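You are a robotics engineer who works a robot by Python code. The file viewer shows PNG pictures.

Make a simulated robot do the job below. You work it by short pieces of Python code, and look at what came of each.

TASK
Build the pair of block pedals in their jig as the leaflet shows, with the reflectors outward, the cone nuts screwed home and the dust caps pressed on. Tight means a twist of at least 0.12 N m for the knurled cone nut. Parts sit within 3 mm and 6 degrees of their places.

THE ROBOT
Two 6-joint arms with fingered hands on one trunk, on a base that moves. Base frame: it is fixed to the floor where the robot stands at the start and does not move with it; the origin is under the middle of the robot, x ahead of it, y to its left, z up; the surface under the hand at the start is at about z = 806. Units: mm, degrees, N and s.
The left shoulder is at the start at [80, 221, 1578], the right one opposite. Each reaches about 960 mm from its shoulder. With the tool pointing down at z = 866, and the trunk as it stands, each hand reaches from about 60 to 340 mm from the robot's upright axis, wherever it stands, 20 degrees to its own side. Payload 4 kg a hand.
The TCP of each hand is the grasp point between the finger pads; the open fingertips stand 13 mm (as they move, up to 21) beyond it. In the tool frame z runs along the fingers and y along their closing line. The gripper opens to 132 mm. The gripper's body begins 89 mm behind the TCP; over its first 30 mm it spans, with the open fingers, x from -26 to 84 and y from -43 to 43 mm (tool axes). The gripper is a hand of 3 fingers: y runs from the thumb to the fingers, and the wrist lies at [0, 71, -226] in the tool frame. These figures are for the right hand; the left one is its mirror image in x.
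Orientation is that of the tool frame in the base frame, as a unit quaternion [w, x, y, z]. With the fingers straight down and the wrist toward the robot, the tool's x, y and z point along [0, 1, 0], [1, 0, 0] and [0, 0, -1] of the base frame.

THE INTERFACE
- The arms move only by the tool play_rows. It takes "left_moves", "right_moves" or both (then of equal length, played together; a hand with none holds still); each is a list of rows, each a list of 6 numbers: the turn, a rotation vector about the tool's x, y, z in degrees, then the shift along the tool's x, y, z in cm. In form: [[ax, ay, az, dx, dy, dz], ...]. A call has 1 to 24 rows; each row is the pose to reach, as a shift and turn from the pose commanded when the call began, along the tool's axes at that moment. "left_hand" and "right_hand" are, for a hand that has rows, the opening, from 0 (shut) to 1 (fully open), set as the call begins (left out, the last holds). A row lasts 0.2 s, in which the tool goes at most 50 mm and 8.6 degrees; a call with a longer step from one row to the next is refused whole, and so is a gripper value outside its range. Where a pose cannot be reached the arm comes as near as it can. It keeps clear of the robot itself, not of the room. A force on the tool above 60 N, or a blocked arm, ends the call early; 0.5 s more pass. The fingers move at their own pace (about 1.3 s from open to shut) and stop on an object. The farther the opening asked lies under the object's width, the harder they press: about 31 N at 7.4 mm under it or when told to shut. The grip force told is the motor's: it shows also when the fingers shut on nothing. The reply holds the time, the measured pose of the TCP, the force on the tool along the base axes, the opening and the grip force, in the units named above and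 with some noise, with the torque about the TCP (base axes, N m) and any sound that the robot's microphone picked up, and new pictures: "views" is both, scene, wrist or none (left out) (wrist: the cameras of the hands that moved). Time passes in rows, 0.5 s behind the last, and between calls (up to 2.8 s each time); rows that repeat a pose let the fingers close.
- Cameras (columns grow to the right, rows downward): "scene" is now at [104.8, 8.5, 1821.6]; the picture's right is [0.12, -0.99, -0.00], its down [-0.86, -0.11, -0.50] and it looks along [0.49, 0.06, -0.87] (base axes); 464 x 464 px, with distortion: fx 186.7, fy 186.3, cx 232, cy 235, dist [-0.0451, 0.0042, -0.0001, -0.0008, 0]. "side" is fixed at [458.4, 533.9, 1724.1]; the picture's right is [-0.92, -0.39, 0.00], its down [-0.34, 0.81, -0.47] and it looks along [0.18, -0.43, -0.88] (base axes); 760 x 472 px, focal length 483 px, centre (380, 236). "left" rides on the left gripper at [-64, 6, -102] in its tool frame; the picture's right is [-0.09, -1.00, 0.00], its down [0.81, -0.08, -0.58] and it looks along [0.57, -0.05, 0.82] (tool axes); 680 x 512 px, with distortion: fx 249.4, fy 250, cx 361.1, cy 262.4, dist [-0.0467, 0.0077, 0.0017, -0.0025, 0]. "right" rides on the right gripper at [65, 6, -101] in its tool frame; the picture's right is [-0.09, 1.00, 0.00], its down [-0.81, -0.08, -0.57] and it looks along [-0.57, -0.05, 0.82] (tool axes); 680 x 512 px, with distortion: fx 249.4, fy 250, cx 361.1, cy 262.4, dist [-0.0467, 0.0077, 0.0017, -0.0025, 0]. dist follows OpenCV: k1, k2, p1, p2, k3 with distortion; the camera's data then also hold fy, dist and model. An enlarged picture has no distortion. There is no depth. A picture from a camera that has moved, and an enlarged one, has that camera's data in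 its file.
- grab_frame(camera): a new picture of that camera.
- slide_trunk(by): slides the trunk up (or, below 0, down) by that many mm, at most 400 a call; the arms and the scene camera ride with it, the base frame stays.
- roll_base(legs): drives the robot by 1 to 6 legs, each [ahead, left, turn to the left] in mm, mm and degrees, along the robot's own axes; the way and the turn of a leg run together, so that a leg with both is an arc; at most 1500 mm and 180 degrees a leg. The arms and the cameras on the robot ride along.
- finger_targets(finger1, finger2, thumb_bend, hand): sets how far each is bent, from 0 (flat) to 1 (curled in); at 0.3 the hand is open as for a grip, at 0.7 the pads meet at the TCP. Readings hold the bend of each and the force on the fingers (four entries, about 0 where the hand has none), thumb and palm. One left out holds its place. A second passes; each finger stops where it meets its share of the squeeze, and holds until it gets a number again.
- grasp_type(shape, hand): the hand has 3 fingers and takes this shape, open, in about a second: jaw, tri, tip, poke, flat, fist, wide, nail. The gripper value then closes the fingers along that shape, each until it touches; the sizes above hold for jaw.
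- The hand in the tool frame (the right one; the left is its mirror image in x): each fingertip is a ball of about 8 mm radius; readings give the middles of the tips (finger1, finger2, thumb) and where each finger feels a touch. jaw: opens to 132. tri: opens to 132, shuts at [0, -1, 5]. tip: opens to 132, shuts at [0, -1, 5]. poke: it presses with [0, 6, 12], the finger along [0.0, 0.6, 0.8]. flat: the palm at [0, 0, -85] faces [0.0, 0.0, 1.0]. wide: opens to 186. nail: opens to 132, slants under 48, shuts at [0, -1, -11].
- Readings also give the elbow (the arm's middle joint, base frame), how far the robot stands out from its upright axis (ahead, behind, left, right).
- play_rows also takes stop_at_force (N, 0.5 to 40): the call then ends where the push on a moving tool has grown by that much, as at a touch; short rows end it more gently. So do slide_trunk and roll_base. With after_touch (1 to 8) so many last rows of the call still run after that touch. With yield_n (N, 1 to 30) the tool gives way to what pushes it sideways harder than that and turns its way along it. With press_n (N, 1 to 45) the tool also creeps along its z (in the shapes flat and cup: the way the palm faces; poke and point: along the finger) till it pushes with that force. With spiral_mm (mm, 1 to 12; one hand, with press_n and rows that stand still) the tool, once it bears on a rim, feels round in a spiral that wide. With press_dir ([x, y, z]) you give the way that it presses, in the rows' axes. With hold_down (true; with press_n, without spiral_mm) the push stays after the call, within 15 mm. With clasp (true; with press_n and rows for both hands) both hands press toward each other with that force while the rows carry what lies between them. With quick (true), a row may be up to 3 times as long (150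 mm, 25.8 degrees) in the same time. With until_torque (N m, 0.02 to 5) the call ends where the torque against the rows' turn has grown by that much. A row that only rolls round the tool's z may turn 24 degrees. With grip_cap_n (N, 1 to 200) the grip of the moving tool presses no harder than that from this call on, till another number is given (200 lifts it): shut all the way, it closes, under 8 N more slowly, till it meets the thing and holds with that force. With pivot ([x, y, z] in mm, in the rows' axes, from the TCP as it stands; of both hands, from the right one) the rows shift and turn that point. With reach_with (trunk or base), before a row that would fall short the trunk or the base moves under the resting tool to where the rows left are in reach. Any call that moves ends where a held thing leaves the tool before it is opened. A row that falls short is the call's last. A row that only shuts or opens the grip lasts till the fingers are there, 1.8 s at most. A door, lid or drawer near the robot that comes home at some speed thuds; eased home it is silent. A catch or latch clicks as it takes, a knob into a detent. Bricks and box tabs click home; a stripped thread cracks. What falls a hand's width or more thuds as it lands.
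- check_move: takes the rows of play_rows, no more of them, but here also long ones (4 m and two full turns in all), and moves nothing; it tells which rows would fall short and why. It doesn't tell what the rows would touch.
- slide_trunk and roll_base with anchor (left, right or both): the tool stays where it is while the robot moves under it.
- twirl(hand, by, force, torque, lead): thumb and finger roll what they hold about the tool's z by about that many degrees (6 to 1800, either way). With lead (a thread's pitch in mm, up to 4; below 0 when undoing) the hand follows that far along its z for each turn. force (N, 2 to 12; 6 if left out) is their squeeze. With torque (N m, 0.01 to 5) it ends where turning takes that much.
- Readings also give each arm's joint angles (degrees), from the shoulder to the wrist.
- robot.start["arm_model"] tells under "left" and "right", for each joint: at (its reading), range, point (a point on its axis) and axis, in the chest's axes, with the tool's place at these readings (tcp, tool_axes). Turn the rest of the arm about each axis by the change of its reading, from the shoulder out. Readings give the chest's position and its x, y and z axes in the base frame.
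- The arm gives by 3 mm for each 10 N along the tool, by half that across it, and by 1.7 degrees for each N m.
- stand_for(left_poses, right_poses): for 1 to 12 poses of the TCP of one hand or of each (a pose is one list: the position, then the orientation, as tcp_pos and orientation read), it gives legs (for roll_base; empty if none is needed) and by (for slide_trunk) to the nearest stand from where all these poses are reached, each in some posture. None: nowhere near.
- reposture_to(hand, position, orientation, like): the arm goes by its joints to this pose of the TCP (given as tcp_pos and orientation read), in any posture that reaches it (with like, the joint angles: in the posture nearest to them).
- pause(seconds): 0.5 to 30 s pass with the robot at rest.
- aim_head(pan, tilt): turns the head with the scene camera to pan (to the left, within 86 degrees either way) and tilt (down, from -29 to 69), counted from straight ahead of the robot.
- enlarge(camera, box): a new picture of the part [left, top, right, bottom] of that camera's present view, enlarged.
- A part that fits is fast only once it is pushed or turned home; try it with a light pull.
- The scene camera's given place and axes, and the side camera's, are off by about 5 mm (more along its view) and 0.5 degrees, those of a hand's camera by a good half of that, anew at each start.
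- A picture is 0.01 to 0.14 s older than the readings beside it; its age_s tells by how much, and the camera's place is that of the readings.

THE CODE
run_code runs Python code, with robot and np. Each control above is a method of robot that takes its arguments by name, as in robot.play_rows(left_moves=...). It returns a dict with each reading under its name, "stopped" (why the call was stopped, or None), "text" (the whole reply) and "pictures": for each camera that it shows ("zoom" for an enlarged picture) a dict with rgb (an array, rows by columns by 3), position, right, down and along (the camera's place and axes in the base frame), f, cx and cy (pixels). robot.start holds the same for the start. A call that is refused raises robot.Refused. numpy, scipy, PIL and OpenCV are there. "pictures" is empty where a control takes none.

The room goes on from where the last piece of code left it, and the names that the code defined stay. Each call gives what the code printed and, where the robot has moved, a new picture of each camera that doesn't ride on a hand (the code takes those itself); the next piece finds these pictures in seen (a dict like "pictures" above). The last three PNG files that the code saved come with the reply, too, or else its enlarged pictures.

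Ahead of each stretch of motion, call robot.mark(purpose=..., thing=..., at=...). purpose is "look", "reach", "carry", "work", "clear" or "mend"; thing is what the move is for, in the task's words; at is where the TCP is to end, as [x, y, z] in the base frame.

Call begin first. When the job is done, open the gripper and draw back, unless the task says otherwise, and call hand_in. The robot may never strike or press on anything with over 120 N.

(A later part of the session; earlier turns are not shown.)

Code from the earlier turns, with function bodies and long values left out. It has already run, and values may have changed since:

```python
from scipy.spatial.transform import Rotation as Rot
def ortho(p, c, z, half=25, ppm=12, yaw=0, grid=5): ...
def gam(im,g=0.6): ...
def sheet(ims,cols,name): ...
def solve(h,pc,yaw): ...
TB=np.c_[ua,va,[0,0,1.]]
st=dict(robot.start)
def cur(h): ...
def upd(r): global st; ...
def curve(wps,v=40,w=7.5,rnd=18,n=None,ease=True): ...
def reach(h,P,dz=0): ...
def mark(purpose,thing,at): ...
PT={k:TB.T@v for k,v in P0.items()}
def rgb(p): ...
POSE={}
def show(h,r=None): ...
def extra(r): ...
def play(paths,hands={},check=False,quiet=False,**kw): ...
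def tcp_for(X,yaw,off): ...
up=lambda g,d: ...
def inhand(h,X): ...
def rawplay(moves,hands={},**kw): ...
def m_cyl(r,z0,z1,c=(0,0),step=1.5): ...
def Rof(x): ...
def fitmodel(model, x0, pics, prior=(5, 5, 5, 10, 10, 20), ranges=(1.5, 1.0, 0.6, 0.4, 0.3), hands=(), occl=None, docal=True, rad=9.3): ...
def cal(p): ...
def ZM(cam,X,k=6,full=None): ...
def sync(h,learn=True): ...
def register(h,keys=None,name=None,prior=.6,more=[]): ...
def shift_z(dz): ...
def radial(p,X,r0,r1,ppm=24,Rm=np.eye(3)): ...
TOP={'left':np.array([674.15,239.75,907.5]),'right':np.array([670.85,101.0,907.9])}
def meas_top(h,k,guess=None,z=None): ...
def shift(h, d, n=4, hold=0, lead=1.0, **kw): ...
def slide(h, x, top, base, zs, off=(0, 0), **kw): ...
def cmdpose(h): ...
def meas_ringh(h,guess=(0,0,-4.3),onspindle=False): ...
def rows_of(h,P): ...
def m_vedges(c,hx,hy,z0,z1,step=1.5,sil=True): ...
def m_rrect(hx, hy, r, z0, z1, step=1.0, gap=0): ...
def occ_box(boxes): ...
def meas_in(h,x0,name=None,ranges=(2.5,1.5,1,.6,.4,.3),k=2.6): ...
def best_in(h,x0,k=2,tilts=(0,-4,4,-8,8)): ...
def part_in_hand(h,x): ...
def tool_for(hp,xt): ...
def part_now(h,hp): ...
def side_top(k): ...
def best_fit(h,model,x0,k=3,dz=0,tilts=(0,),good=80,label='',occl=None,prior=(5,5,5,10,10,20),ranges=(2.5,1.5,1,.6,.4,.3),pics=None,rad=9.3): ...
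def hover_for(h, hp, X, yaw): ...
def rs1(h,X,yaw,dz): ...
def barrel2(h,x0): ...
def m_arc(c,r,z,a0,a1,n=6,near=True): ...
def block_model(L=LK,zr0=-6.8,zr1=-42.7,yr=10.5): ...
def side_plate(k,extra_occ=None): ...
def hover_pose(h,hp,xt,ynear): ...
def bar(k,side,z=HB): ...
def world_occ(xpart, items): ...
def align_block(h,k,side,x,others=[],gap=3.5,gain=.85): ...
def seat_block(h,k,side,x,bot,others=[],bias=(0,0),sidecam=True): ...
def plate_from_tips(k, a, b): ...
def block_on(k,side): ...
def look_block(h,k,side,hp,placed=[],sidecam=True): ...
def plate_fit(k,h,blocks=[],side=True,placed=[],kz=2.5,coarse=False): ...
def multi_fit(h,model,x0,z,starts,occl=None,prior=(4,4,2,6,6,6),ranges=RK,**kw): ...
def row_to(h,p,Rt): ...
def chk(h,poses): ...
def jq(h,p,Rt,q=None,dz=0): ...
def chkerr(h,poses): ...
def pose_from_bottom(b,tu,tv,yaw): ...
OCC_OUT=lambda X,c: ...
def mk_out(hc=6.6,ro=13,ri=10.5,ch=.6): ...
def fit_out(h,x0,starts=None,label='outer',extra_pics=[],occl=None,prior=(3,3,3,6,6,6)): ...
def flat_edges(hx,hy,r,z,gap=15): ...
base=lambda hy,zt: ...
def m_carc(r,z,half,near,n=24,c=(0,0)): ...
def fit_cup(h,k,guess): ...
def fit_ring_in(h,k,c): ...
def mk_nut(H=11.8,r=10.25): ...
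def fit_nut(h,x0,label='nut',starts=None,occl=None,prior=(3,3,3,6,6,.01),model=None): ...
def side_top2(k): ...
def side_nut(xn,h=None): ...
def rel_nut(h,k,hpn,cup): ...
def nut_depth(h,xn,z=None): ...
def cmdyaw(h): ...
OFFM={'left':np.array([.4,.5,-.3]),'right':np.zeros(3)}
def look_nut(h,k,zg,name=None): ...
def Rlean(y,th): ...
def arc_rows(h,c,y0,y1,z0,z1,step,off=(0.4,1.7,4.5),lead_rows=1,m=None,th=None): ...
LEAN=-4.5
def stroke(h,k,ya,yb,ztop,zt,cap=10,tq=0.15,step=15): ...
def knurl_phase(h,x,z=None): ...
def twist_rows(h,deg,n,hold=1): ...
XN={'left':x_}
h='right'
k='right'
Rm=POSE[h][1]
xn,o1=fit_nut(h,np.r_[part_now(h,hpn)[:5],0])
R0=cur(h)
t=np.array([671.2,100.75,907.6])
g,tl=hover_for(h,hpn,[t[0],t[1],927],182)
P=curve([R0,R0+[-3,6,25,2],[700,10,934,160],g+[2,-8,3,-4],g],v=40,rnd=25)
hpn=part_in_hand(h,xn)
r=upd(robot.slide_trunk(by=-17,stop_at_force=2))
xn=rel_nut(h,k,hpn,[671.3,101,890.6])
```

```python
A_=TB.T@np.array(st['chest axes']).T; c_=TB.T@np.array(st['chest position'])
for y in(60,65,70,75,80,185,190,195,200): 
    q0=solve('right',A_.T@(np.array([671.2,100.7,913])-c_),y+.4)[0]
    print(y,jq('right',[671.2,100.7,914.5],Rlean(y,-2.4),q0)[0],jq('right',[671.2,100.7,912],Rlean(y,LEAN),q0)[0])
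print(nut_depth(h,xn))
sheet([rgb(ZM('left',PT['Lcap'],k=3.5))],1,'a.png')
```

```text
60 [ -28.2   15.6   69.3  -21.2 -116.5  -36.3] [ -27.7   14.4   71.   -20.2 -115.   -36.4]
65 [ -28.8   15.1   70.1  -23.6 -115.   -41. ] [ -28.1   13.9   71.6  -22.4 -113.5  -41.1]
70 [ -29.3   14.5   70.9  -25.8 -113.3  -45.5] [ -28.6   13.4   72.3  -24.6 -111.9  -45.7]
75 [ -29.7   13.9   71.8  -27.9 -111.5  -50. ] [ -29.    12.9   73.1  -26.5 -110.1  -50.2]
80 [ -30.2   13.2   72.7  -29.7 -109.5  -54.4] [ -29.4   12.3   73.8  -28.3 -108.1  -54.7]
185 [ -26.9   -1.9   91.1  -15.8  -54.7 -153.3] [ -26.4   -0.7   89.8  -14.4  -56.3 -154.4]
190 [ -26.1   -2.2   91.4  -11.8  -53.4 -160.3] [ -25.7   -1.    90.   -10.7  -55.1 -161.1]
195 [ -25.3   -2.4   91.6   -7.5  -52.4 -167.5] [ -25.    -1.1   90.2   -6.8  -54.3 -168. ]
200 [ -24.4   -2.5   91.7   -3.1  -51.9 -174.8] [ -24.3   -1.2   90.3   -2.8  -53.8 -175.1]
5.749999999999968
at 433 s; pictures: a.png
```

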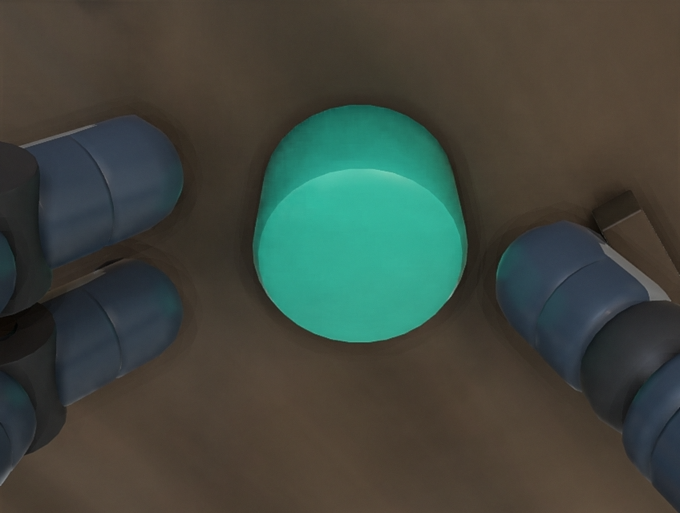

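```python
mark('work','cone nut on right pedal',[671.2,100.8,911.3])
cN=np.array([671.2,100.9]); OFFM['right']=np.array([.3,-.3,0]); HIST=[]
zt=POSE[h][0][2]
r=rawplay({h:arc_rows(h,cN,cmdyaw(h),73,zt-.3,zt-.9,13,off=(-.3,2.9,4.5),lead_rows=0,th=-2.6)},until_torque=0.15)
import functools
OFFH={'left':(0.4,1.7,4.5),'right':(-.3,1.9,4.5)}
def stroke(h,k,ya,yb,ztop,zt,cap=10,tq=0.15,step=15,dz=0):
    r=upd(robot.play_rows(**{h+'_moves':[[float(a) for a in q] for q in arc_rows(h,cN,cmdyaw(h),ya,zt,zt,18,off=OFFH[h])],h+'_hand':27/132})); sync(h)
    if r['stopped']: show(h); extra(r); return r,None,None
    x,o=look_nut(h,k,ztop); HIST.append((round(x[2],2),round(nut_depth(h,x),2)))
    r=upd(robot.play_rows(**{h+'_moves':[[float(a) for a in q] for q in arc_rows(h,cN,ya,yb,zt,zt-dz,step,off=OFFH[h])],h+'_hand':0.},grip_cap_n=cap,until_torque=tq)); sync(h); show(h); extra(r)
    return r,x,o
ztop=912.4; ims=[]
for i in range(2):
    if r['stopped']: break
    r,x,o=stroke(h,k,193,72,ztop,ztop+1.8,cap=9,dz=.35)
    if x is not None: xn=x; ims.append(o); ztop-=.35
sheet(ims,2,'a.png'); print(HIST,st['time_s'])
```

```text
right [670.53  98.45 914.82] yaw 72.96 tilt [0.96 2.4 ] F [-0.6 -0.5  1.7] T [-0.06  0.01  0.05] gap 10.6 grip 9.2 ff [4.5, 3.8, 0.0, 0.1, 7.5, 0.0] 
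   tips [[11.7, 12.0, 5.5], [-12.0, 12.7, 4.7], [0.6, -13.5, 4.5]] q [-30.0, 13.0, 74.0, -27.0, -112.0, -48.0] chest z 1560.7 stopped: None
  >> right_touch: [[6.8, 7.6, 5.8], [-6.6, 9.0, 5.2], [0.1, -6.8, 4.3]]
register right 5 pts shift [-0.31 -0.1  -0.15] res 0.8 tool [673.22 101.25 914.1 ]
nut [670.86 100.85 912.37   0.51  -0.15  -0.  ] [0.04 0.1  0.19 0.3  0.33 0.01] [77] in hand [-0.13  2.25  1.91] axis in hand [0.56 4.61]
   depth 5.55
right [669.75  99.33 912.87] yaw 72.12 tilt [1.34 4.08] F [ 0.5 -0.3  0.2] T [-0.    0.02  0.02] gap 12.1 grip 9.0 ff [3.8, 4.8, 0.0, 0.1, 7.2, 0.0] 
   tips [[11.5, 13.3, 5.4], [-12.0, 14.6, 5.0], [0.0, -12.9, 4.0]] q [-29.0, 12.0, 75.0, -26.0, -112.0, -48.0] chest z 1561.6 stopped: None
  >> right_touch: [[7.3, 10.5, 4.0], [-8.7, 10.2, 3.7], [0.5, -5.7, 4.3]]
register right 5 pts shift [0.27 0.87 1.14] res 3.0 tool [672.55 101.25 913.54]
nut [671.08 100.86 912.19   0.49  -0.17   0.  ] [0.03 0.1  0.18 0.3  0.32 0.01] [79] in hand [0.05 1.41 1.46] axis in hand [0.37 4.72]
   depth 5.35
right [672.18 101.25 913.81] yaw 72.12 tilt [1.47 4.3 ] F [ 0.   0.7 -1.1] T [ 0.04 -0.    0.01] gap 12.1 grip 8.7 ff [5.2, 3.8, 0.1, 0.1, 6.8, 0.1] 
   tips [[12.3, 13.1, 4.8], [-11.5, 13.9, 4.9], [-0.4, -13.3, 3.5]] q [-29.0, 12.0, 75.0, -26.0, -112.0, -48.0] chest z 1561.5 stopped: None
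  >> right_touch: [[7.3, 8.1, 3.5], [-6.8, 9.7, 5.0], [-1.7, -7.3, 3.4]]
[(np.float64(912.37), np.float64(5.6)), (np.float64(912.19), np.float64(5.3))] 450.1
at 450 s; pictures: scene, side, a.png
```

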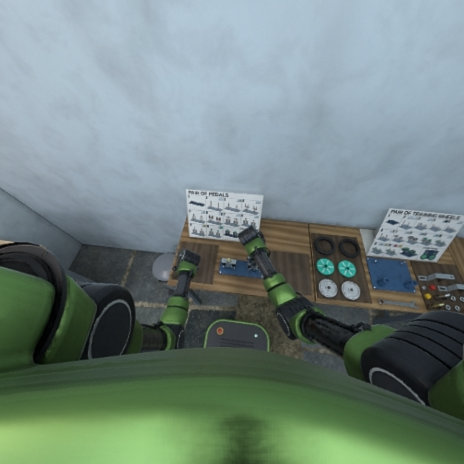

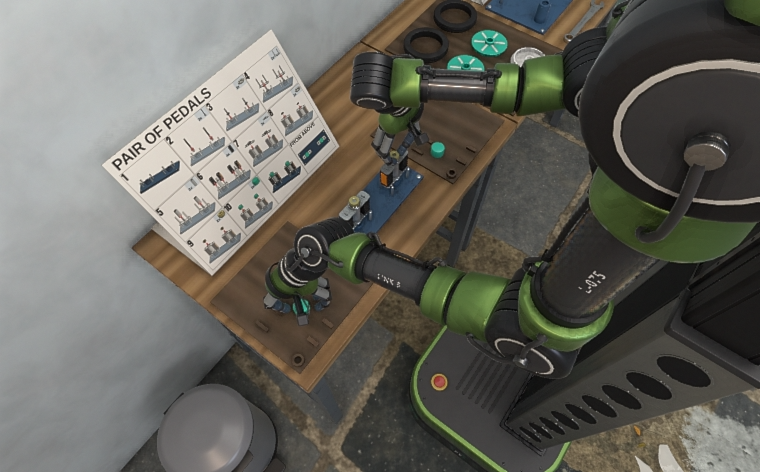

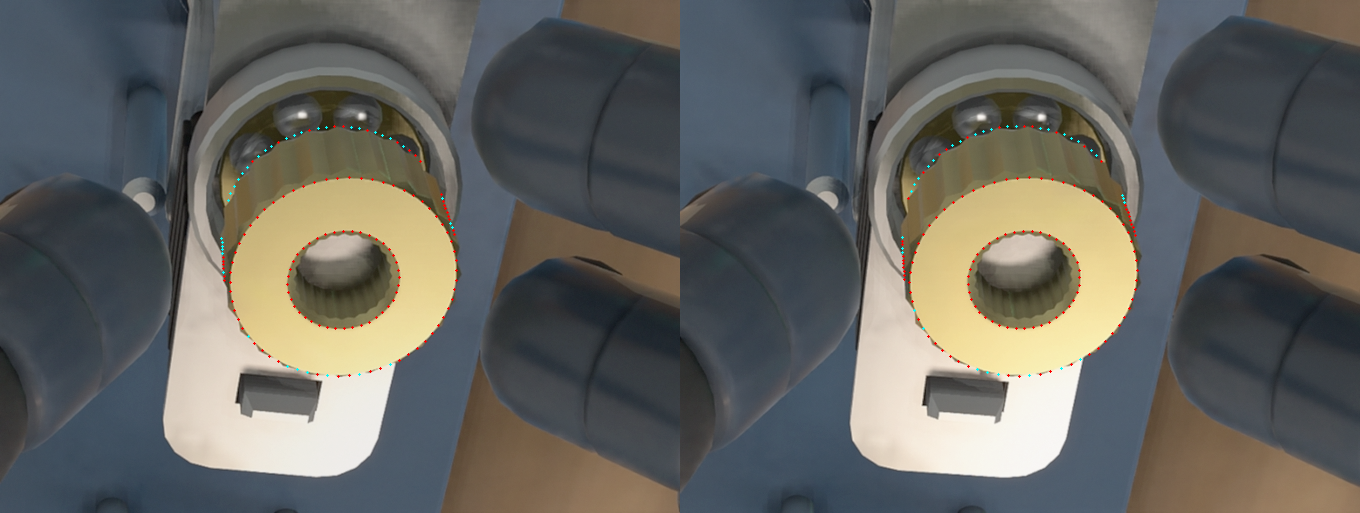

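```python
ztop=911.85; ims=[]
for i in range(4):
    r,x,o=stroke(h,k,193,72,ztop,max(ztop+1.8,911.6),cap=9,dz=.35)
    if x is not None: xn=x; ims.append(o[60:450,140:540]); ztop-=.34
    if r['stopped']: break
sheet(ims,4,'a.png'); print(np.array(HIST).tolist(),st['time_s'])
```

```text
register right 5 pts shift [0.63 0.64 0.5 ] res 0.6 tool [672.55 102.13 913.96]
nut [670.93 100.8  911.87   0.25   0.13  -0.  ] [0.03 0.09 0.18 0.31 0.32 0.01] [81] in hand [0.93 1.7  2.23] axis in hand [0.53 4.39]
   depth 4.70
right [671.15  98.68 912.23] yaw 72.00 tilt [1.38 4.15] F [-1.1 -0.8  0.5] T [-0.03 -0.01 -0.02] gap 12.2 grip 8.9 ff [4.8, 4.5, 0.0, 0.0, 8.5, 0.0] 
   tips [[12.2, 13.0, 5.0], [-11.4, 13.2, 5.3], [-0.2, -14.5, 4.0]] q [-29.0, 12.0, 74.0, -26.0, -112.0, -48.0] chest z 1561.1 stopped: None
  >> right_touch: [[6.7, 9.6, 4.0], [-8.3, 8.6, 4.3], [0.3, -6.8, 3.7]]
register right 6 pts shift [-0.23  0.77  0.54] res 4.8 tool [674.36 102.81 914.98]
nut [671.3  100.99 911.72   0.39   0.11  -0.  ] [0.04 0.1  0.19 0.3  0.33 0.01] [75] in hand [1.09 3.13 3.51] axis in hand [0.35 4.38]
   depth 4.45
right [669.8   99.67 914.1 ] yaw 72.02 tilt [1.36 4.28] F [1.1 0.7 0.1] T [ 0.01 -0.01  0.01] gap 13.5 grip 7.1 ff [3.2, 2.5, 0.0, 0.1, 3.9, 0.0] 
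   tips [[11.7, 13.6, 5.2], [-12.5, 13.0, 5.0], [0.1, -13.8, 2.8]] q [-29.0, 12.0, 75.0, -26.0, -112.0, -48.0] chest z 1561.1 stopped: None
  >> right_touch: [[7.7, 9.3, 3.9], [-7.2, 9.3, 5.3], [-0.6, -7.1, 3.6]]
register right 5 pts shift [ 0.83  0.8  -0.32] res 5.0 tool [673.91 101.92 913.77]
nut [671.32 100.91 911.46   0.25   0.17  -0.  ] [0.04 0.1  0.18 0.3  0.31 0.01] [76] in hand [0.4  2.56 2.52] axis in hand [0.23 4.43]
   depth 4.10
right [669.88  97.43 912.25] yaw 71.87 tilt [1.27 4.22] F [0.3 0.1 2.3] T [-0.01 -0.02  0.  ] gap 12.9 grip 9.1 ff [4.1, 4.8, 0.0, 0.1, 7.5, 0.1] 
   tips [[11.0, 12.1, 5.4], [-11.6, 11.7, 5.3], [0.1, -14.3, 3.1]] q [-29.0, 12.0, 75.0, -26.0, -112.0, -48.0] chest z 1561.1 stopped: None
  >> right_touch: [[6.8, 8.5, 3.4], [-8.1, 8.0, 4.5], [1.4, -7.7, 3.8]]
register right 5 pts shift [ 0.53  0.15 -0.59] res 5.6 tool [673.58 102.07 912.83]
nut [671.31 100.97 910.93   0.51  -0.06  -0.  ] [0.04 0.1  0.18 0.3  0.34 0.01] [75] in hand [0.55 2.3  2.09] axis in hand [0.45 4.63]
   depth 6.40
right [671.52  99.22 912.85] yaw 71.91 tilt [1.45 4.19] F [ 0.5 -0.3  0.5] T [-0.01 -0.01  0.02] gap 13.0 grip 7.1 ff [4.0, 2.8, 0.1, 0.1, 4.9, 0.0] 
   tips [[12.2, 14.2, 5.4], [-11.9, 14.2, 4.7], [0.2, -13.4, 4.1]] q [-29.0, 12.0, 74.0, -26.0, -112.0, -48.0] chest z 1561.0 stopped: None
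  >> right_touch: [[7.6, 9.7, 4.4], [-6.8, 10.2, 3.7], [-0.5, -7.1, 4.0]]
[[912.37, 5.6], [912.19, 5.3], [911.87, 4.7], [911.72, 4.45], [911.46, 4.1], [910.93, 6.4]] 478.8
at 479 s; pictures: scene, side, a.png
```

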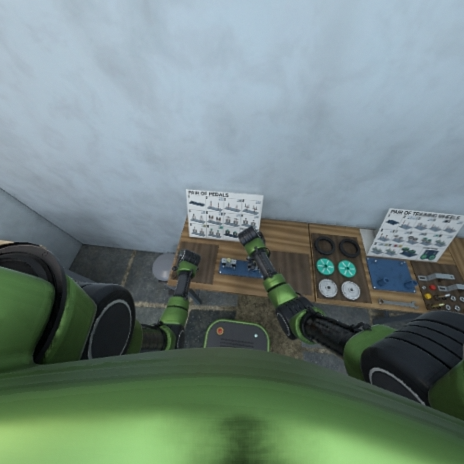

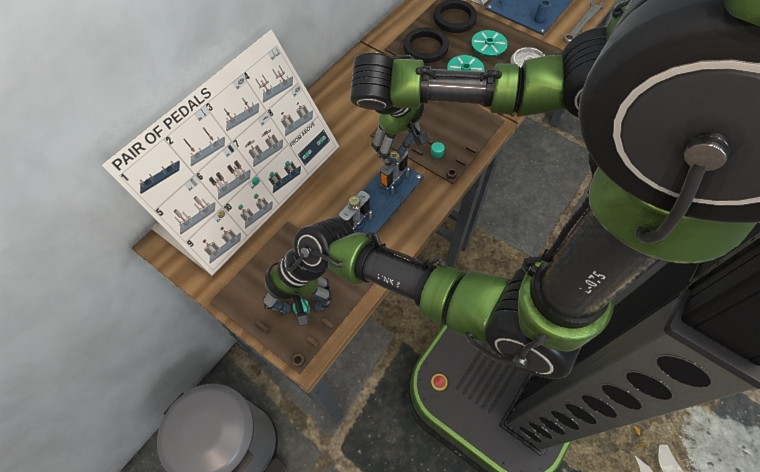

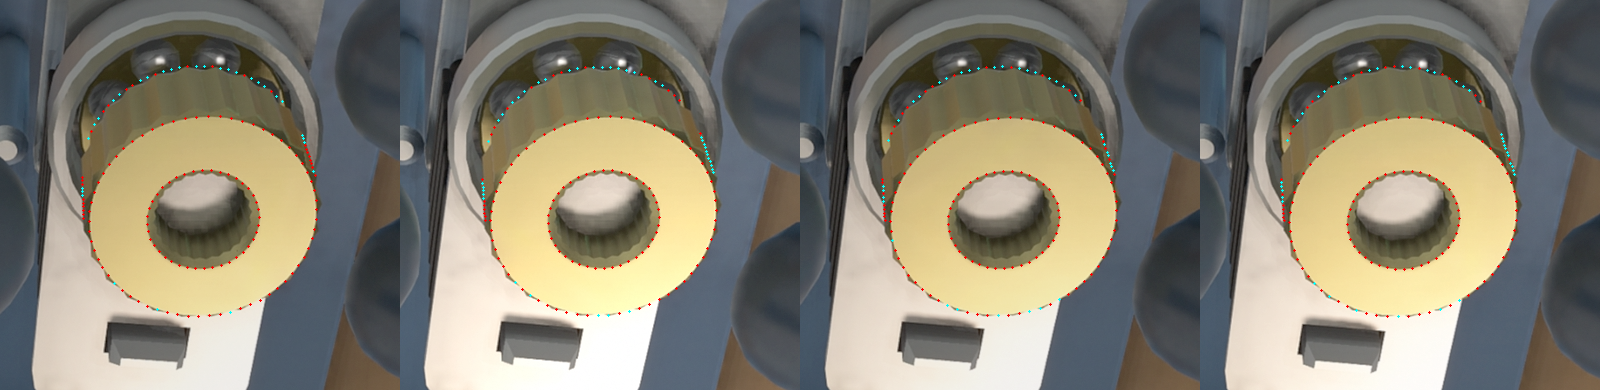

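```python
ztop=910.6; ims=[]
for i in range(5):
    r,x,o=stroke(h,k,193,72,ztop,max(ztop+1.5,911.5),cap=10,dz=.3 if ztop>910 else 0)
    if x is not None: xn=x; ims.append(o[60:450,140:540]); ztop-=.33
    if r['stopped'] or r[h+'_wrist_torque'][2]>.07: break
sheet(ims[-4:],4,'a.png'); print(np.array(HIST).tolist(),st['time_s'])
```

```text
register right 5 pts shift [ 0.69  0.1  -0.99] res 5.2 tool [674.01 101.06 911.63]
nut [671.38 100.6  910.14   0.56   0.11  -0.  ] [0.04 0.1  0.18 0.3  0.31 0.01] [75] in hand [-0.14  2.55  1.69] axis in hand [0.46 4.47]
   depth 3.25
right [670.    98.86 911.5 ] yaw 72.11 tilt [1.49 4.11] F [-0.1 -0.1 -0.2] T [ 0.01 -0.02  0.04] gap 12.4 grip 9.6 ff [4.6, 4.9, 0.1, 0.0, 8.8, 0.1] 
   tips [[11.2, 11.4, 5.1], [-12.2, 12.3, 4.5], [-0.2, -14.2, 3.3]] q [-29.0, 12.0, 74.0, -26.0, -112.0, -48.0] chest z 1561.0 stopped: None
  >> right_touch: [[7.2, 8.8, 4.4], [-8.3, 8.3, 4.8], [0.6, -7.0, 4.0]]
register right 5 pts shift [-0.76  0.54 -0.01] res 1.1 tool [674.21 100.74 911.56]
nut [670.96 100.65 910.64   0.12  -0.23  -0.  ] [0.04 0.1  0.19 0.31 0.31 0.01] [74] in hand [-0.63  3.11  1.16] axis in hand [0.4  4.65]
   depth 4.60
right [669.59  98.92 911.54] yaw 72.02 tilt [1.41 4.19] F [ 0.7  0.6 -0.2] T [-0.01 -0.   -0.01] gap 12.1 grip 6.9 ff [1.9, 4.7, 0.0, 0.0, 5.3, 0.0] 
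   tips [[11.9, 10.9, 4.7], [-11.5, 15.0, 5.8], [-0.7, -14.8, 4.1]] q [-29.0, 12.0, 75.0, -26.0, -112.0, -48.0] chest z 1560.9 stopped: None
  >> right_touch: [[6.3, 7.8, 5.0], [-8.5, 9.4, 5.0], [-1.9, -9.2, 3.8]]
register right 5 pts shift [0.22 0.69 0.93] res 0.9 tool [673.8  101.55 911.55]
nut [670.91 100.86 910.27   0.05  -0.22   0.  ] [0.04 0.09 0.18 0.31 0.29 0.01] [79] in hand [0.02 2.86 1.5 ] axis in hand [0.41 4.51]
   depth 3.80
right [669.89  98.49 911.51] yaw 71.88 tilt [1.42 4.34] F [-0.2 -0.4  0.2] T [0.   0.   0.03] gap 10.7 grip 8.8 ff [4.9, 5.4, 0.1, 0.0, 8.3, 0.0] 
   tips [[11.3, 12.6, 5.2], [-12.0, 13.3, 4.8], [-0.4, -13.2, 4.6]] q [-29.0, 12.0, 74.0, -26.0, -112.0, -48.0] chest z 1561.0 stopped: None
  >> right_touch: [[7.1, 8.4, 5.1], [-7.0, 10.1, 7.4], [-0.2, -5.5, 4.2]]
register right 6 pts shift [-0.    0.03  1.13] res 21.7 tool [674.99 100.38 911.77]
nut [671.25 100.77 910.04  -0.11  -0.14   0.  ] [0.04 0.11 0.19 0.32 0.3  0.01] [78] in hand [-1.21  3.41  2.  ] axis in hand [-0.2   4.57]
   depth 2.20
right [670.33  99.54 910.76] yaw 71.96 tilt [1.28 4.18] F [0.1 0.9 0.4] T [0.03 0.02 0.03] gap 10.5 grip 10.3 ff [4.7, 6.3, 0.0, 0.0, 9.2, 0.0] 
   tips [[11.3, 12.7, 5.0], [-12.1, 14.7, 6.1], [0.1, -13.4, 4.4]] q [-29.0, 12.0, 74.0, -26.0, -112.0, -47.0] chest z 1561.0 stopped: None
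  >> right_touch: [[7.3, 10.5, 5.2], [-7.6, 9.7, 6.3], [1.2, -6.6, 5.4]]
register right 4 pts shift [ 0.28  0.48 -0.1 ] res 0.9 tool [674.73 102.16 911.64]
nut [671.02 100.89 909.48   0.43   0.11   0.  ] [0.04 0.09 0.18 0.3  0.32 0.01] [76] in hand [0.4  3.73 2.46] axis in hand [0.3  4.41]
   depth 2.00
right [670.04  99.1  910.62] yaw 71.77 tilt [1.27 4.09] F [-0.  -0.4  0.6] T [-0.01 -0.    0.05] gap 12.2 grip 10.2 ff [6.4, 4.0, 0.0, 0.0, 7.8, 0.0] 
   tips [[11.8, 13.4, 4.6], [-12.1, 14.2, 4.0], [-0.2, -12.6, 3.5]] q [-29.0, 12.0, 74.0, -26.0, -112.0, -48.0] chest z 1561.1 stopped: None
  >> right_touch: [[8.3, 8.8, 5.8], [-6.1, 9.5, 3.5], [-1.3, -6.3, 3.6]]
[[912.37, 5.6], [912.19, 5.3], [911.87, 4.7], [911.72, 4.45], [911.46, 4.1], [910.93, 6.4], [910.14, 3.25], [910.64, 4.6], [910.27, 3.8], [910.04, 2.2], [909.48, 2.0]] 512.2
at 512 s; pictures: scene, side, a.png
```

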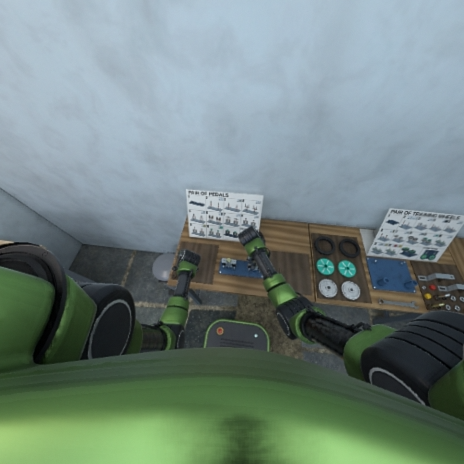

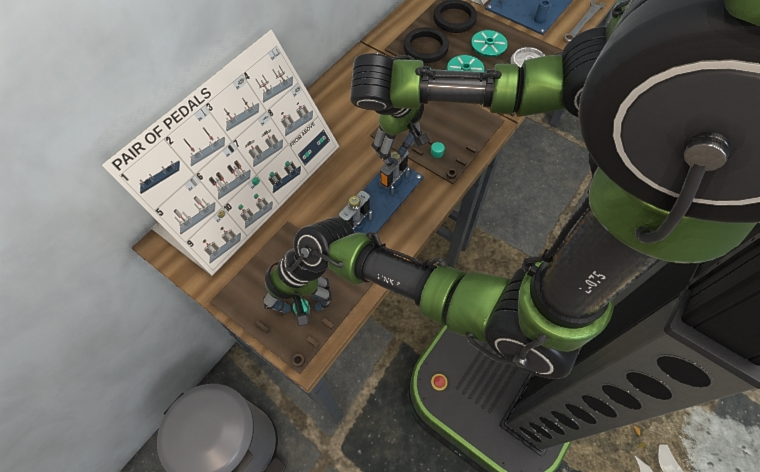

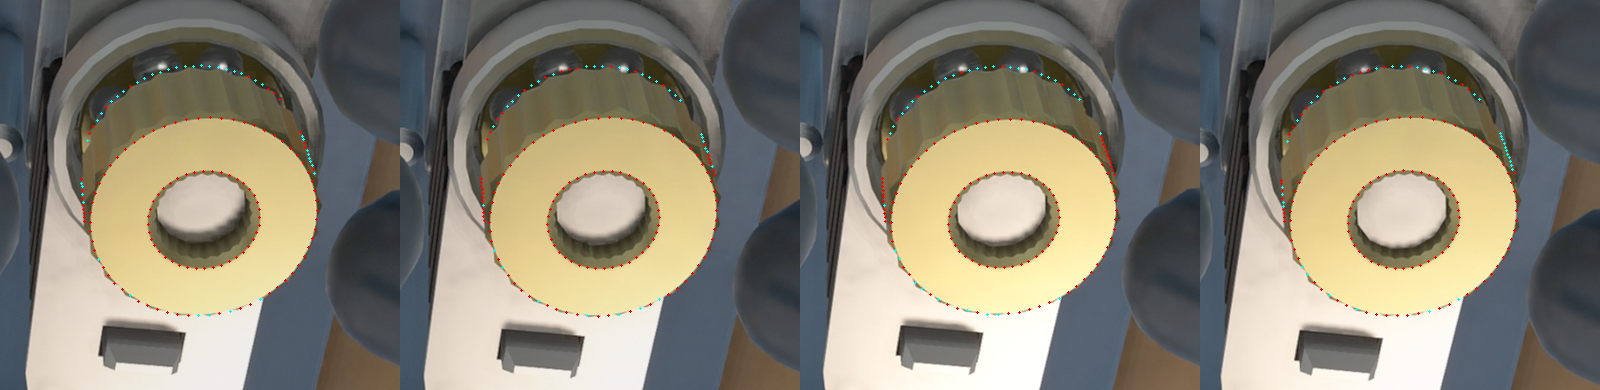

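```python
r,x,o=stroke(h,k,193,72,909.2,911.3,cap=20,tq=0.17,step=8)
xn=x; sheet([o,rgb(ZM(h,[671.2,100.9,903],k=4))],2,'a.png'); print(HIST[-2:])
```

```text
register right 4 pts shift [0.66 0.61 0.42] res 5.7 tool [674.55 102.06 911.15]
nut [671.32 100.92 909.05   0.52  -0.22   0.  ] [0.04 0.1  0.18 0.3  0.34 0.01] [77] in hand [0.39 3.24 2.34] axis in hand [0.42 4.6 ]
   depth 1.50
right [670.53  98.65 911.06] yaw 101.67 tilt [-1.14  4.28] F [ 0.5 -0.9  0.6] T [-0.01 -0.02  0.15] gap 9.9 grip 19.4 ff [4.1, 15.0, 0.0, 0.0, 16.4, 0.0] 
   tips [[12.3, 2.5, 2.6], [-11.5, 17.1, 5.7], [-0.2, -10.9, 2.7]] q [-31.0, 8.0, 79.0, -34.0, -99.0, -73.0] chest z 1560.8 stopped: stopped in row 15 (right hand): the torque grew by the amount asked; the commanded pose is now the measured one
  >> right_touch: [[6.5, 4.1, 3.6], [-9.6, 12.9, 4.6], [-1.0, -5.1, 3.6]]
  >> stopped in row 15 (right hand): the torque grew by the amount asked; the commanded pose is now the measured one
[(np.float64(909.48), np.float64(2.0)), (np.float64(909.05), np.float64(1.5))]
at 521 s; pictures: scene, side, a.png
```

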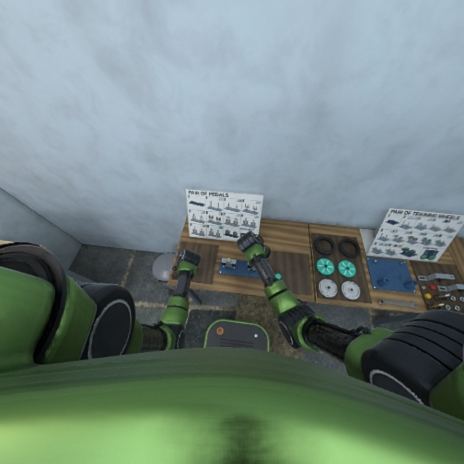

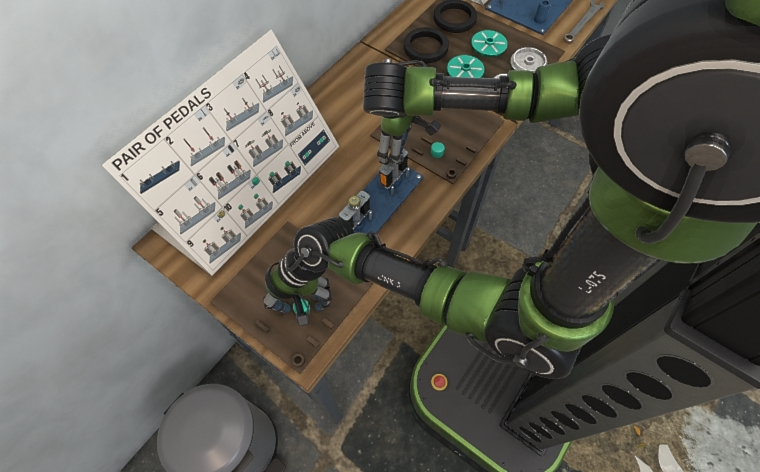

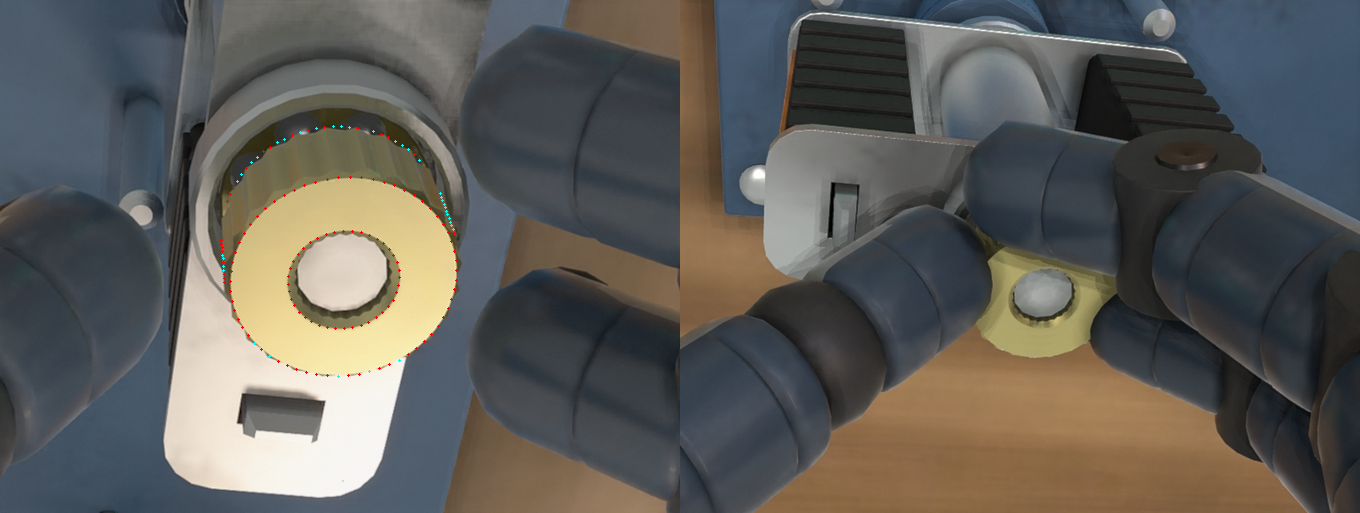

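```python
def twist_rows(h,deg,n,hold=1,off=(.4,1.7,4.5)):
    p0,R0=cmdpose(h); c=p0+R0@np.array(off); out=[]
    for a in np.r_[np.linspace(0,deg,n+1)[1:],[deg]*hold]:
        dR=Rot.from_euler('z',-a,degrees=True).as_matrix(); out.append(np.r_[Rot.from_matrix(R0.T@dR@R0).as_rotvec(degrees=True),R0.T@(c+dR@(p0-c)-p0)/10])
    return out
r=rawplay({h:twist_rows(h,6,2,hold=1,off=(-3.5,4,4.5))},hands={h:0},grip_cap_n=22)
sheet([rgb(ZM(h,[671.2,100.9,903],k=4))],1,'a.png')
```

```text
right [670.81  99.19 910.5 ] yaw 95.88 tilt [-0.73  4.37] F [-1.6  0.1 -0.2] T [-0.01  0.01  0.21] gap 10.8 grip 22.0 ff [8.1, 16.1, 0.0, 0.1, 17.1, 0.1] 
   tips [[12.0, 3.4, 2.5], [-11.5, 17.1, 5.7], [-0.2, -10.9, 2.7]] q [-30.0, 9.0, 78.0, -33.0, -102.0, -68.0] chest z 1560.8 stopped: None
  >> right_touch: [[5.3, 7.6, 2.1], [-9.3, 13.7, 5.3], [0.0, -5.3, 2.7]]
at 521 s; pictures: scene, side, a.png
```

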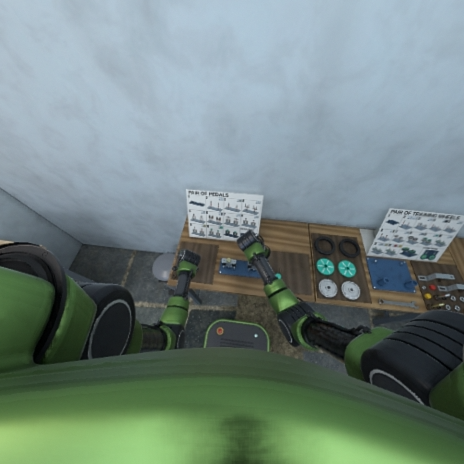

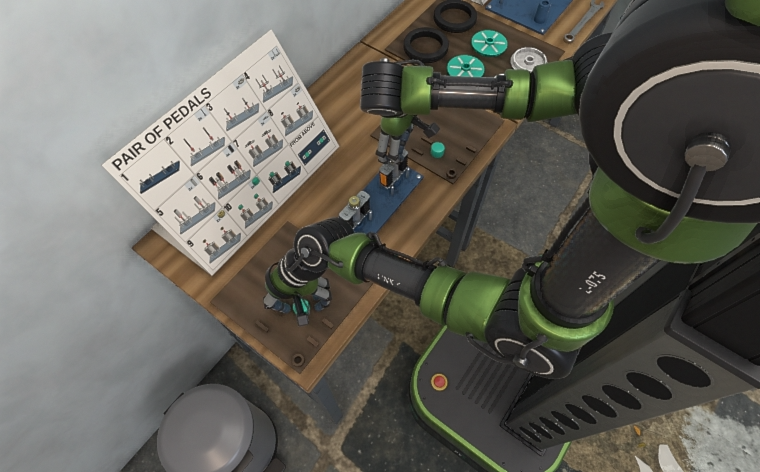

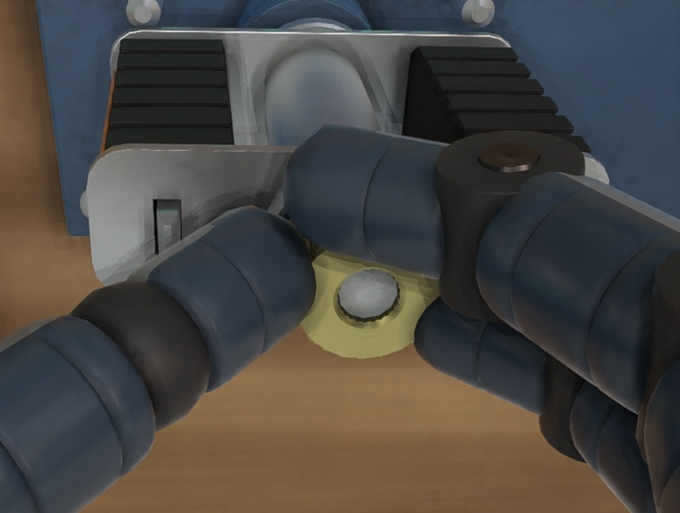

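```python
sync('left',learn=False); zc=ZM('left',[641.2,454.2,818],k=4)
def mk_cap(rt=14.5,ro=15.3,H=18): return [m_carc(rt,0,55,True,n=30),m_carc(rt,0,55,False,n=30),m_cyl(ro,-H+1.5,-1.2,step=.6),m_carc(ro,-H+.6,70,True,n=36)]
for rt,ro,H in((14.3,15,18),(14.5,15.3,18),(14.5,15.3,19),(14.5,15.3,20),(14.3,15,19),(14.3,15,20),(14.7,15.5,19),(14.7,15.5,20)):
    f=fitmodel(mk_cap(rt,ro,H),[641.2,454.2,825,0,0,0],[zc],hands=['left'],ranges=(2,1.2,.7,.5,.3),prior=(3,3,3,.01,.01,.01),rad=8.8); print(rt,ro,H,f['x'],f['inl'],'bottom',f['x'][2]-H)
zs=ZM('side',PT['Rcap'])
sheet([f['ov'][0],gam(ortho(cal(zc),f['x'][:2],f['x'][2],half=18,ppm=14,yaw=0,grid=2),.9),gam(ortho(cal(zs),PT['Rcap'][:2],811,half=60,ppm=4.2,yaw=0,grid=10),.7),gam(ortho(cal(ZM('left',[641.2,454.2,812],k=1.6)),PT['Lcap'][:2],811,half=60,ppm=4.2,yaw=0,grid=10),.7)],2,'a.png')
```

```text
14.3 15 18 [640.79 457.91 829.56   0.     0.     0.  ] [47] bottom 811.5602396597238
14.5 15.3 18 [641.59 457.5  828.13   0.     0.     0.  ] [57] bottom 810.1303637893668
14.5 15.3 19 [641.61 457.47 828.09   0.     0.     0.  ] [53] bottom 809.0867631688245
14.5 15.3 20 [641.29 457.79 828.62   0.     0.     0.  ] [79] bottom 808.6239315499513
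14.3 15 19 [640.82 457.88 829.5   -0.     0.    -0.  ] [48] bottom 810.4959975657373
14.3 15 20 [640.45 458.32 830.23   0.     0.     0.  ] [72] bottom 810.2251829197586
14.7 15.5 19 [642.08 456.52 826.09   0.     0.    -0.  ] [38] bottom 807.0928321976294
14.7 15.5 20 [640.97 456.44 827.64   0.     0.     0.  ] [38] bottom 807.6384172906891
at 521 s; pictures: a.png
```

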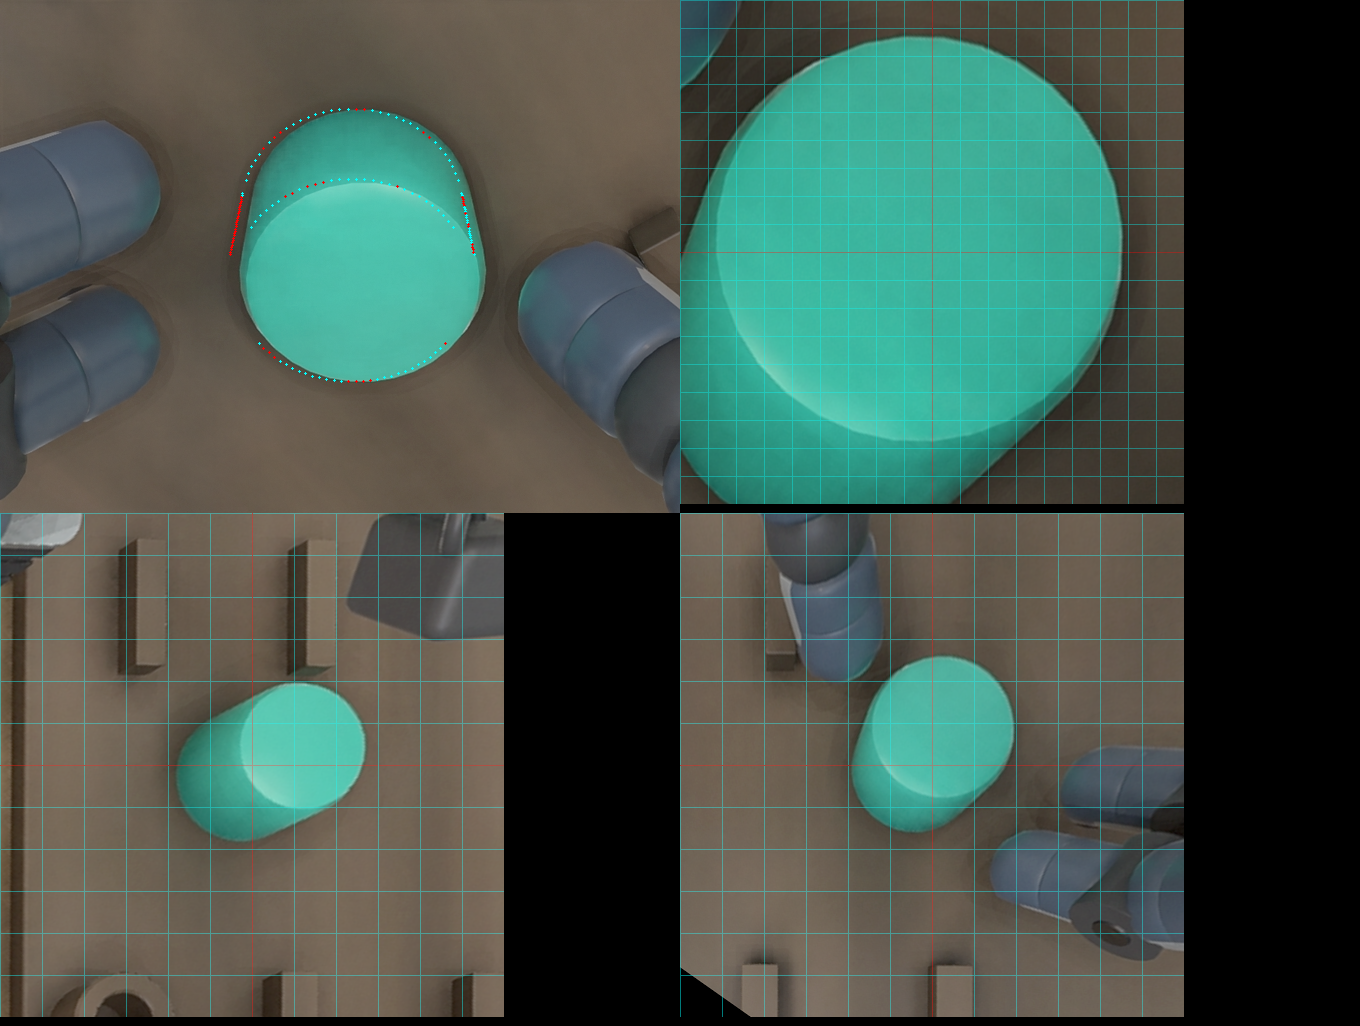

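```python
out=[]
for rt in(14.5,14.7,14.9,15.1):
  for dr in(.4,.6,.8):
    for H in(19.5,20,20.5,21,21.5):
        f=fitmodel(mk_cap(rt,rt+dr,H),[642.2,457.3,806.2+H,0,0,0],[zc],hands=['left'],ranges=(1,.6,.4,.3),prior=(3,3,.01,.01,.01,.01),rad=8.8); out.append((f['inl'][0],rt,dr,H,f['x'][:3].round(2).tolist(),f))
out.sort(key=lambda o:-o[0])
for o in out[:8]: print(o[:5])
sheet([out[0][5]['ov'][0]],1,'a.png')
```

```text
(83, 15.1, 0.6, 19.5, [642.52, 456.96, 825.7])
(81, 15.1, 0.4, 20, [642.2, 457.14, 826.2])
(79, 14.9, 0.8, 20, [642.46, 457.01, 826.2])
(76, 15.1, 0.6, 20, [642.41, 457.04, 826.2])
(76, 15.1, 0.6, 21.5, [642.46, 457.01, 827.7])
(75, 14.9, 0.8, 21, [642.47, 457.01, 827.2])
(73, 14.9, 0.6, 20.5, [642.16, 457.19, 826.7])
(70, 14.9, 0.8, 21.5, [642.43, 457.03, 827.7])
at 521 s; pictures: a.png
```

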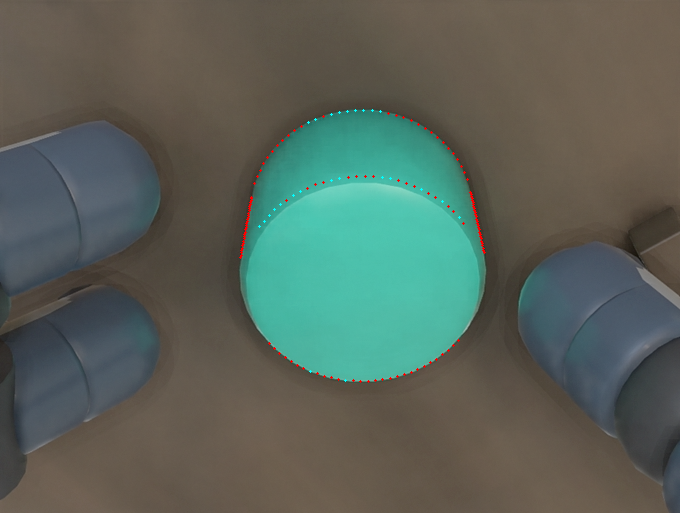

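```python
out=[]
for rt in(14.5,14.6,14.7):
  for ro in(15.4,15.5,15.6):
    for H in(20,20.3,20.6,21):
        f=fitmodel(mk_cap(rt,ro,H),[642.3,457.1,806.2+H,0,0,0],[zc],hands=['left'],ranges=(.6,.4,.3),prior=(3,3,.3,.01,.01,.01),rad=8.8); out.append((f['inl'][0],rt,ro,H,f['x'][:3].round(2).tolist(),f))
out.sort(key=lambda o:-o[0])
for o in out[:8]: print(o[:5])
_,rt,ro,HC,xx,f=out[0]; M_CAP=mk_cap(rt,ro,HC)
f2=fitmodel(M_CAP,f['x'],[zc],hands=['left'],ranges=(1,.6,.4,.3),prior=(3,3,3,6,6,.01),rad=8.8); print(f2['x'],f2['sd'],f2['inl'])
fs_=fitmodel(M_CAP,[639.5,-30,806.6+HC,0,0,0],[zs],ranges=(3,2,1,.6,.4),prior=(5,5,.01,.01,.01,.01)); print('Rcap side',fs_['x'],fs_['inl'])
sheet([f['ov'][0],fs_['ov'][0]],2,'a.png')
```

```text
(100, 14.5, 15.5, 20.3, [641.96, 457.34, 827.49])
(99, 14.5, 15.5, 20.6, [642.01, 457.31, 827.45])
(99, 14.6, 15.6, 20.6, [642.3, 457.12, 826.9])
(98, 14.6, 15.5, 20.6, [642.11, 457.23, 827.22])
(98, 14.6, 15.6, 20.3, [642.26, 457.15, 826.94])
(97, 14.6, 15.6, 21, [642.33, 457.1, 826.9])
(96, 14.7, 15.6, 20.6, [642.37, 457.06, 826.72])
(94, 14.5, 15.4, 20.3, [641.78, 457.45, 827.8])
[641.92 457.4  827.64  -0.07   0.09   0.  ] [0.05 0.04 0.11 0.15 0.14 0.01] [98]
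Rcap side [638.8  -29.93 826.9   -0.    -0.    -0.  ] [93]
at 521 s; pictures: a.png
```

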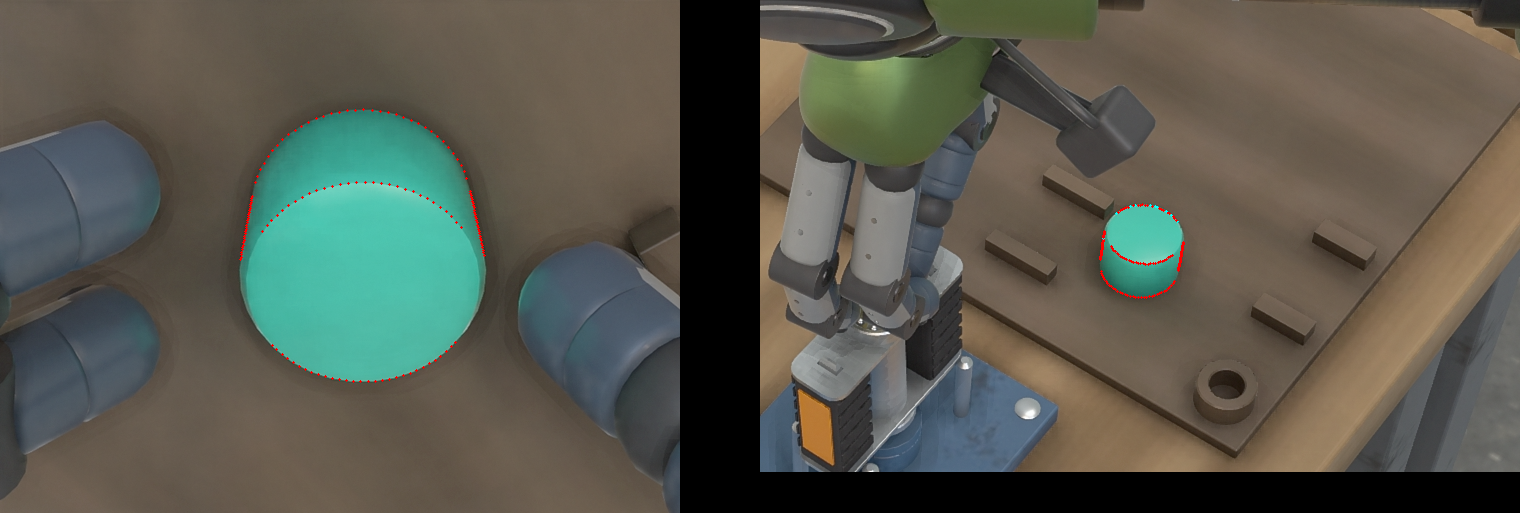

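```python
M_CAP=mk_cap(14.5,15.5,20.4); HC=20.4
def fit_cap(h,x0,label='cap',starts=None,prior=(3,3,3,6,6,.01),occl=None):
    x0=np.array(x0,float); z=ZM(h,x0[:3]-[0,0,7],k=4); Rm=POSE[h][1]
    S=starts or [np.r_[Rm@[dx,dy,0],0,0,0] for dx,dy in((0,0),(1.5,0),(-1.5,0),(0,1.5),(0,-1.5))]+[np.r_[0,0,0,a,b,0] for a,b in((3,0),(-3,0),(0,3),(0,-3))]
    res=multi_fit(h,M_CAP,x0,z,S,prior=prior,ranges=(1.5,1,.7,.5,.3,.25),rad=8.8,occl=occl); f=res[0]; x=f['x']
    print(label,x,f['sd'],f['inl'],'in hand',inhand(h,x[:3]),'axis in hand',np.degrees(Rm.T@Rof(x)[:,2])[:2]); return x,f['ov'][0]
xcl=np.array([641.96,457.35,827.5,0,0,0]); xcr=fs_['x'].copy()
mark('clear','cone nut on right pedal',cur('right'))
r=rawplay({'right':[np.zeros(6)]},hands={'right':44/132}); register('right')
XN['right'],o0=look_nut('right','right',908.9)
L0=cur('left'); R0=cur('right')
gL=tcp_for(xcl[:3],-130,[0,.8,0]); gL[2]=825.3; gR=np.array([638.8,-30.6,843,110.])
PR=curve([R0,up(R0,20),[660,35,922,101],gR+[1,8,18,0],gR],v=36,rnd=20)
PL=np.r_[[L0]*(len(PR)-4),curve([L0,up(gL,3),gL],n=4,rnd=2)]
print(len(PR),reach('right',PR))
mark('reach','dust caps',gL)
r=play({'left':PL,'right':PR},hands={'left':42/132})
xcl,o1=fit_cap('left',xcl); xcr,o2=fit_cap('right',xcr)
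sheet([o1,o2,rgb(ZM('side',[672,241,885])),rgb(ZM('side',[671,101,885]))],2,'a.png')
```

```text
right [671.75  99.25 910.95] yaw 95.48 tilt [-0.7  4.4] F [0.  0.7 0.2] T [0.01 0.01 0.  ] gap 44.3 grip 0.1 ff [0.0, 0.0, 0.1, 0.1, 0.1, 0.1] 
   tips [[11.4, 30.1, 5.5], [-11.8, 30.6, 5.4], [0.3, -31.0, 3.5]] q [-30.0, 10.0, 78.0, -33.0, -102.0, -68.0] chest z 1560.8 stopped: None
  >> left_mean force: [-0.02, 0.23, 0.06]
  >> right_mean force: [-0.33, -0.15, -0.22]
register right 4 pts shift [-0.08 -0.08  0.56] res 0.6 tool [671.68  99.18 911.51]
register right 4 pts shift [-0.01 -0.01 -0.  ] res 0.6 tool [671.67  99.17 911.5 ]
nut [671.27 100.82 908.84   0.27  -0.54  -0.  ] [0.1  0.03 0.18 0.32 0.28 0.01] [77] in hand [0.23 1.47 2.79] axis in hand [0.84 4.23]
   depth 1.40
7 9/4 12/4 17/4 23/4 30/4 35/4 36/4
left [642.09 456.92 824.15] yaw -130.22 tilt [-0.01 -0.04] F [ 0.7  0.1 -0.1] T [-0.01  0.03  0.01] gap 41.1 grip 0.0 ff [0.0, 0.0, 0.0, 0.0, 0.1, 0.0] 
   tips [[-12.7, 29.0, 6.0], [11.8, 29.0, 5.7], [-0.2, -29.7, 4.0]] q [6.0, -7.0, 80.0, -37.0, -49.0, -117.0] chest z 1560.8 stopped: None
   miss [-0.38 -1.04 -1.15 -0.22]
right [637.96 -30.48 843.12] yaw 109.81 tilt [-0.3  -0.01] F [-0.1  0.3  0.3] T [-0.02  0.01 -0.03] gap 44.3 grip 0.0 ff [0.0, 0.0, 0.0, 0.0, 0.0, 0.1] 
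   tips [[11.4, 30.1, 5.5], [-11.8, 30.6, 5.4], [0.3, -31.0, 3.5]] q [-18.0, -3.0, 80.0, -41.0, -78.0, -83.0] chest z 1560.8 stopped: None
   miss [-0.84  0.12  0.12 -0.19]
cap [641.79 457.18 826.29  -0.14   0.06   0.  ] [0.05 0.04 0.1  0.14 0.14 0.01] [99] in hand [-0.39  0.   -2.13] axis in hand [-0.03 -0.11]
cap [638.76 -31.2  826.34   0.11  -0.23  -0.  ] [0.07 0.04 0.15 0.18 0.16 0.01] [96] in hand [-0.59 -0.98 16.78] axis in hand [0.54 0.07]
at 525 s; pictures: scene, side, a.png
```

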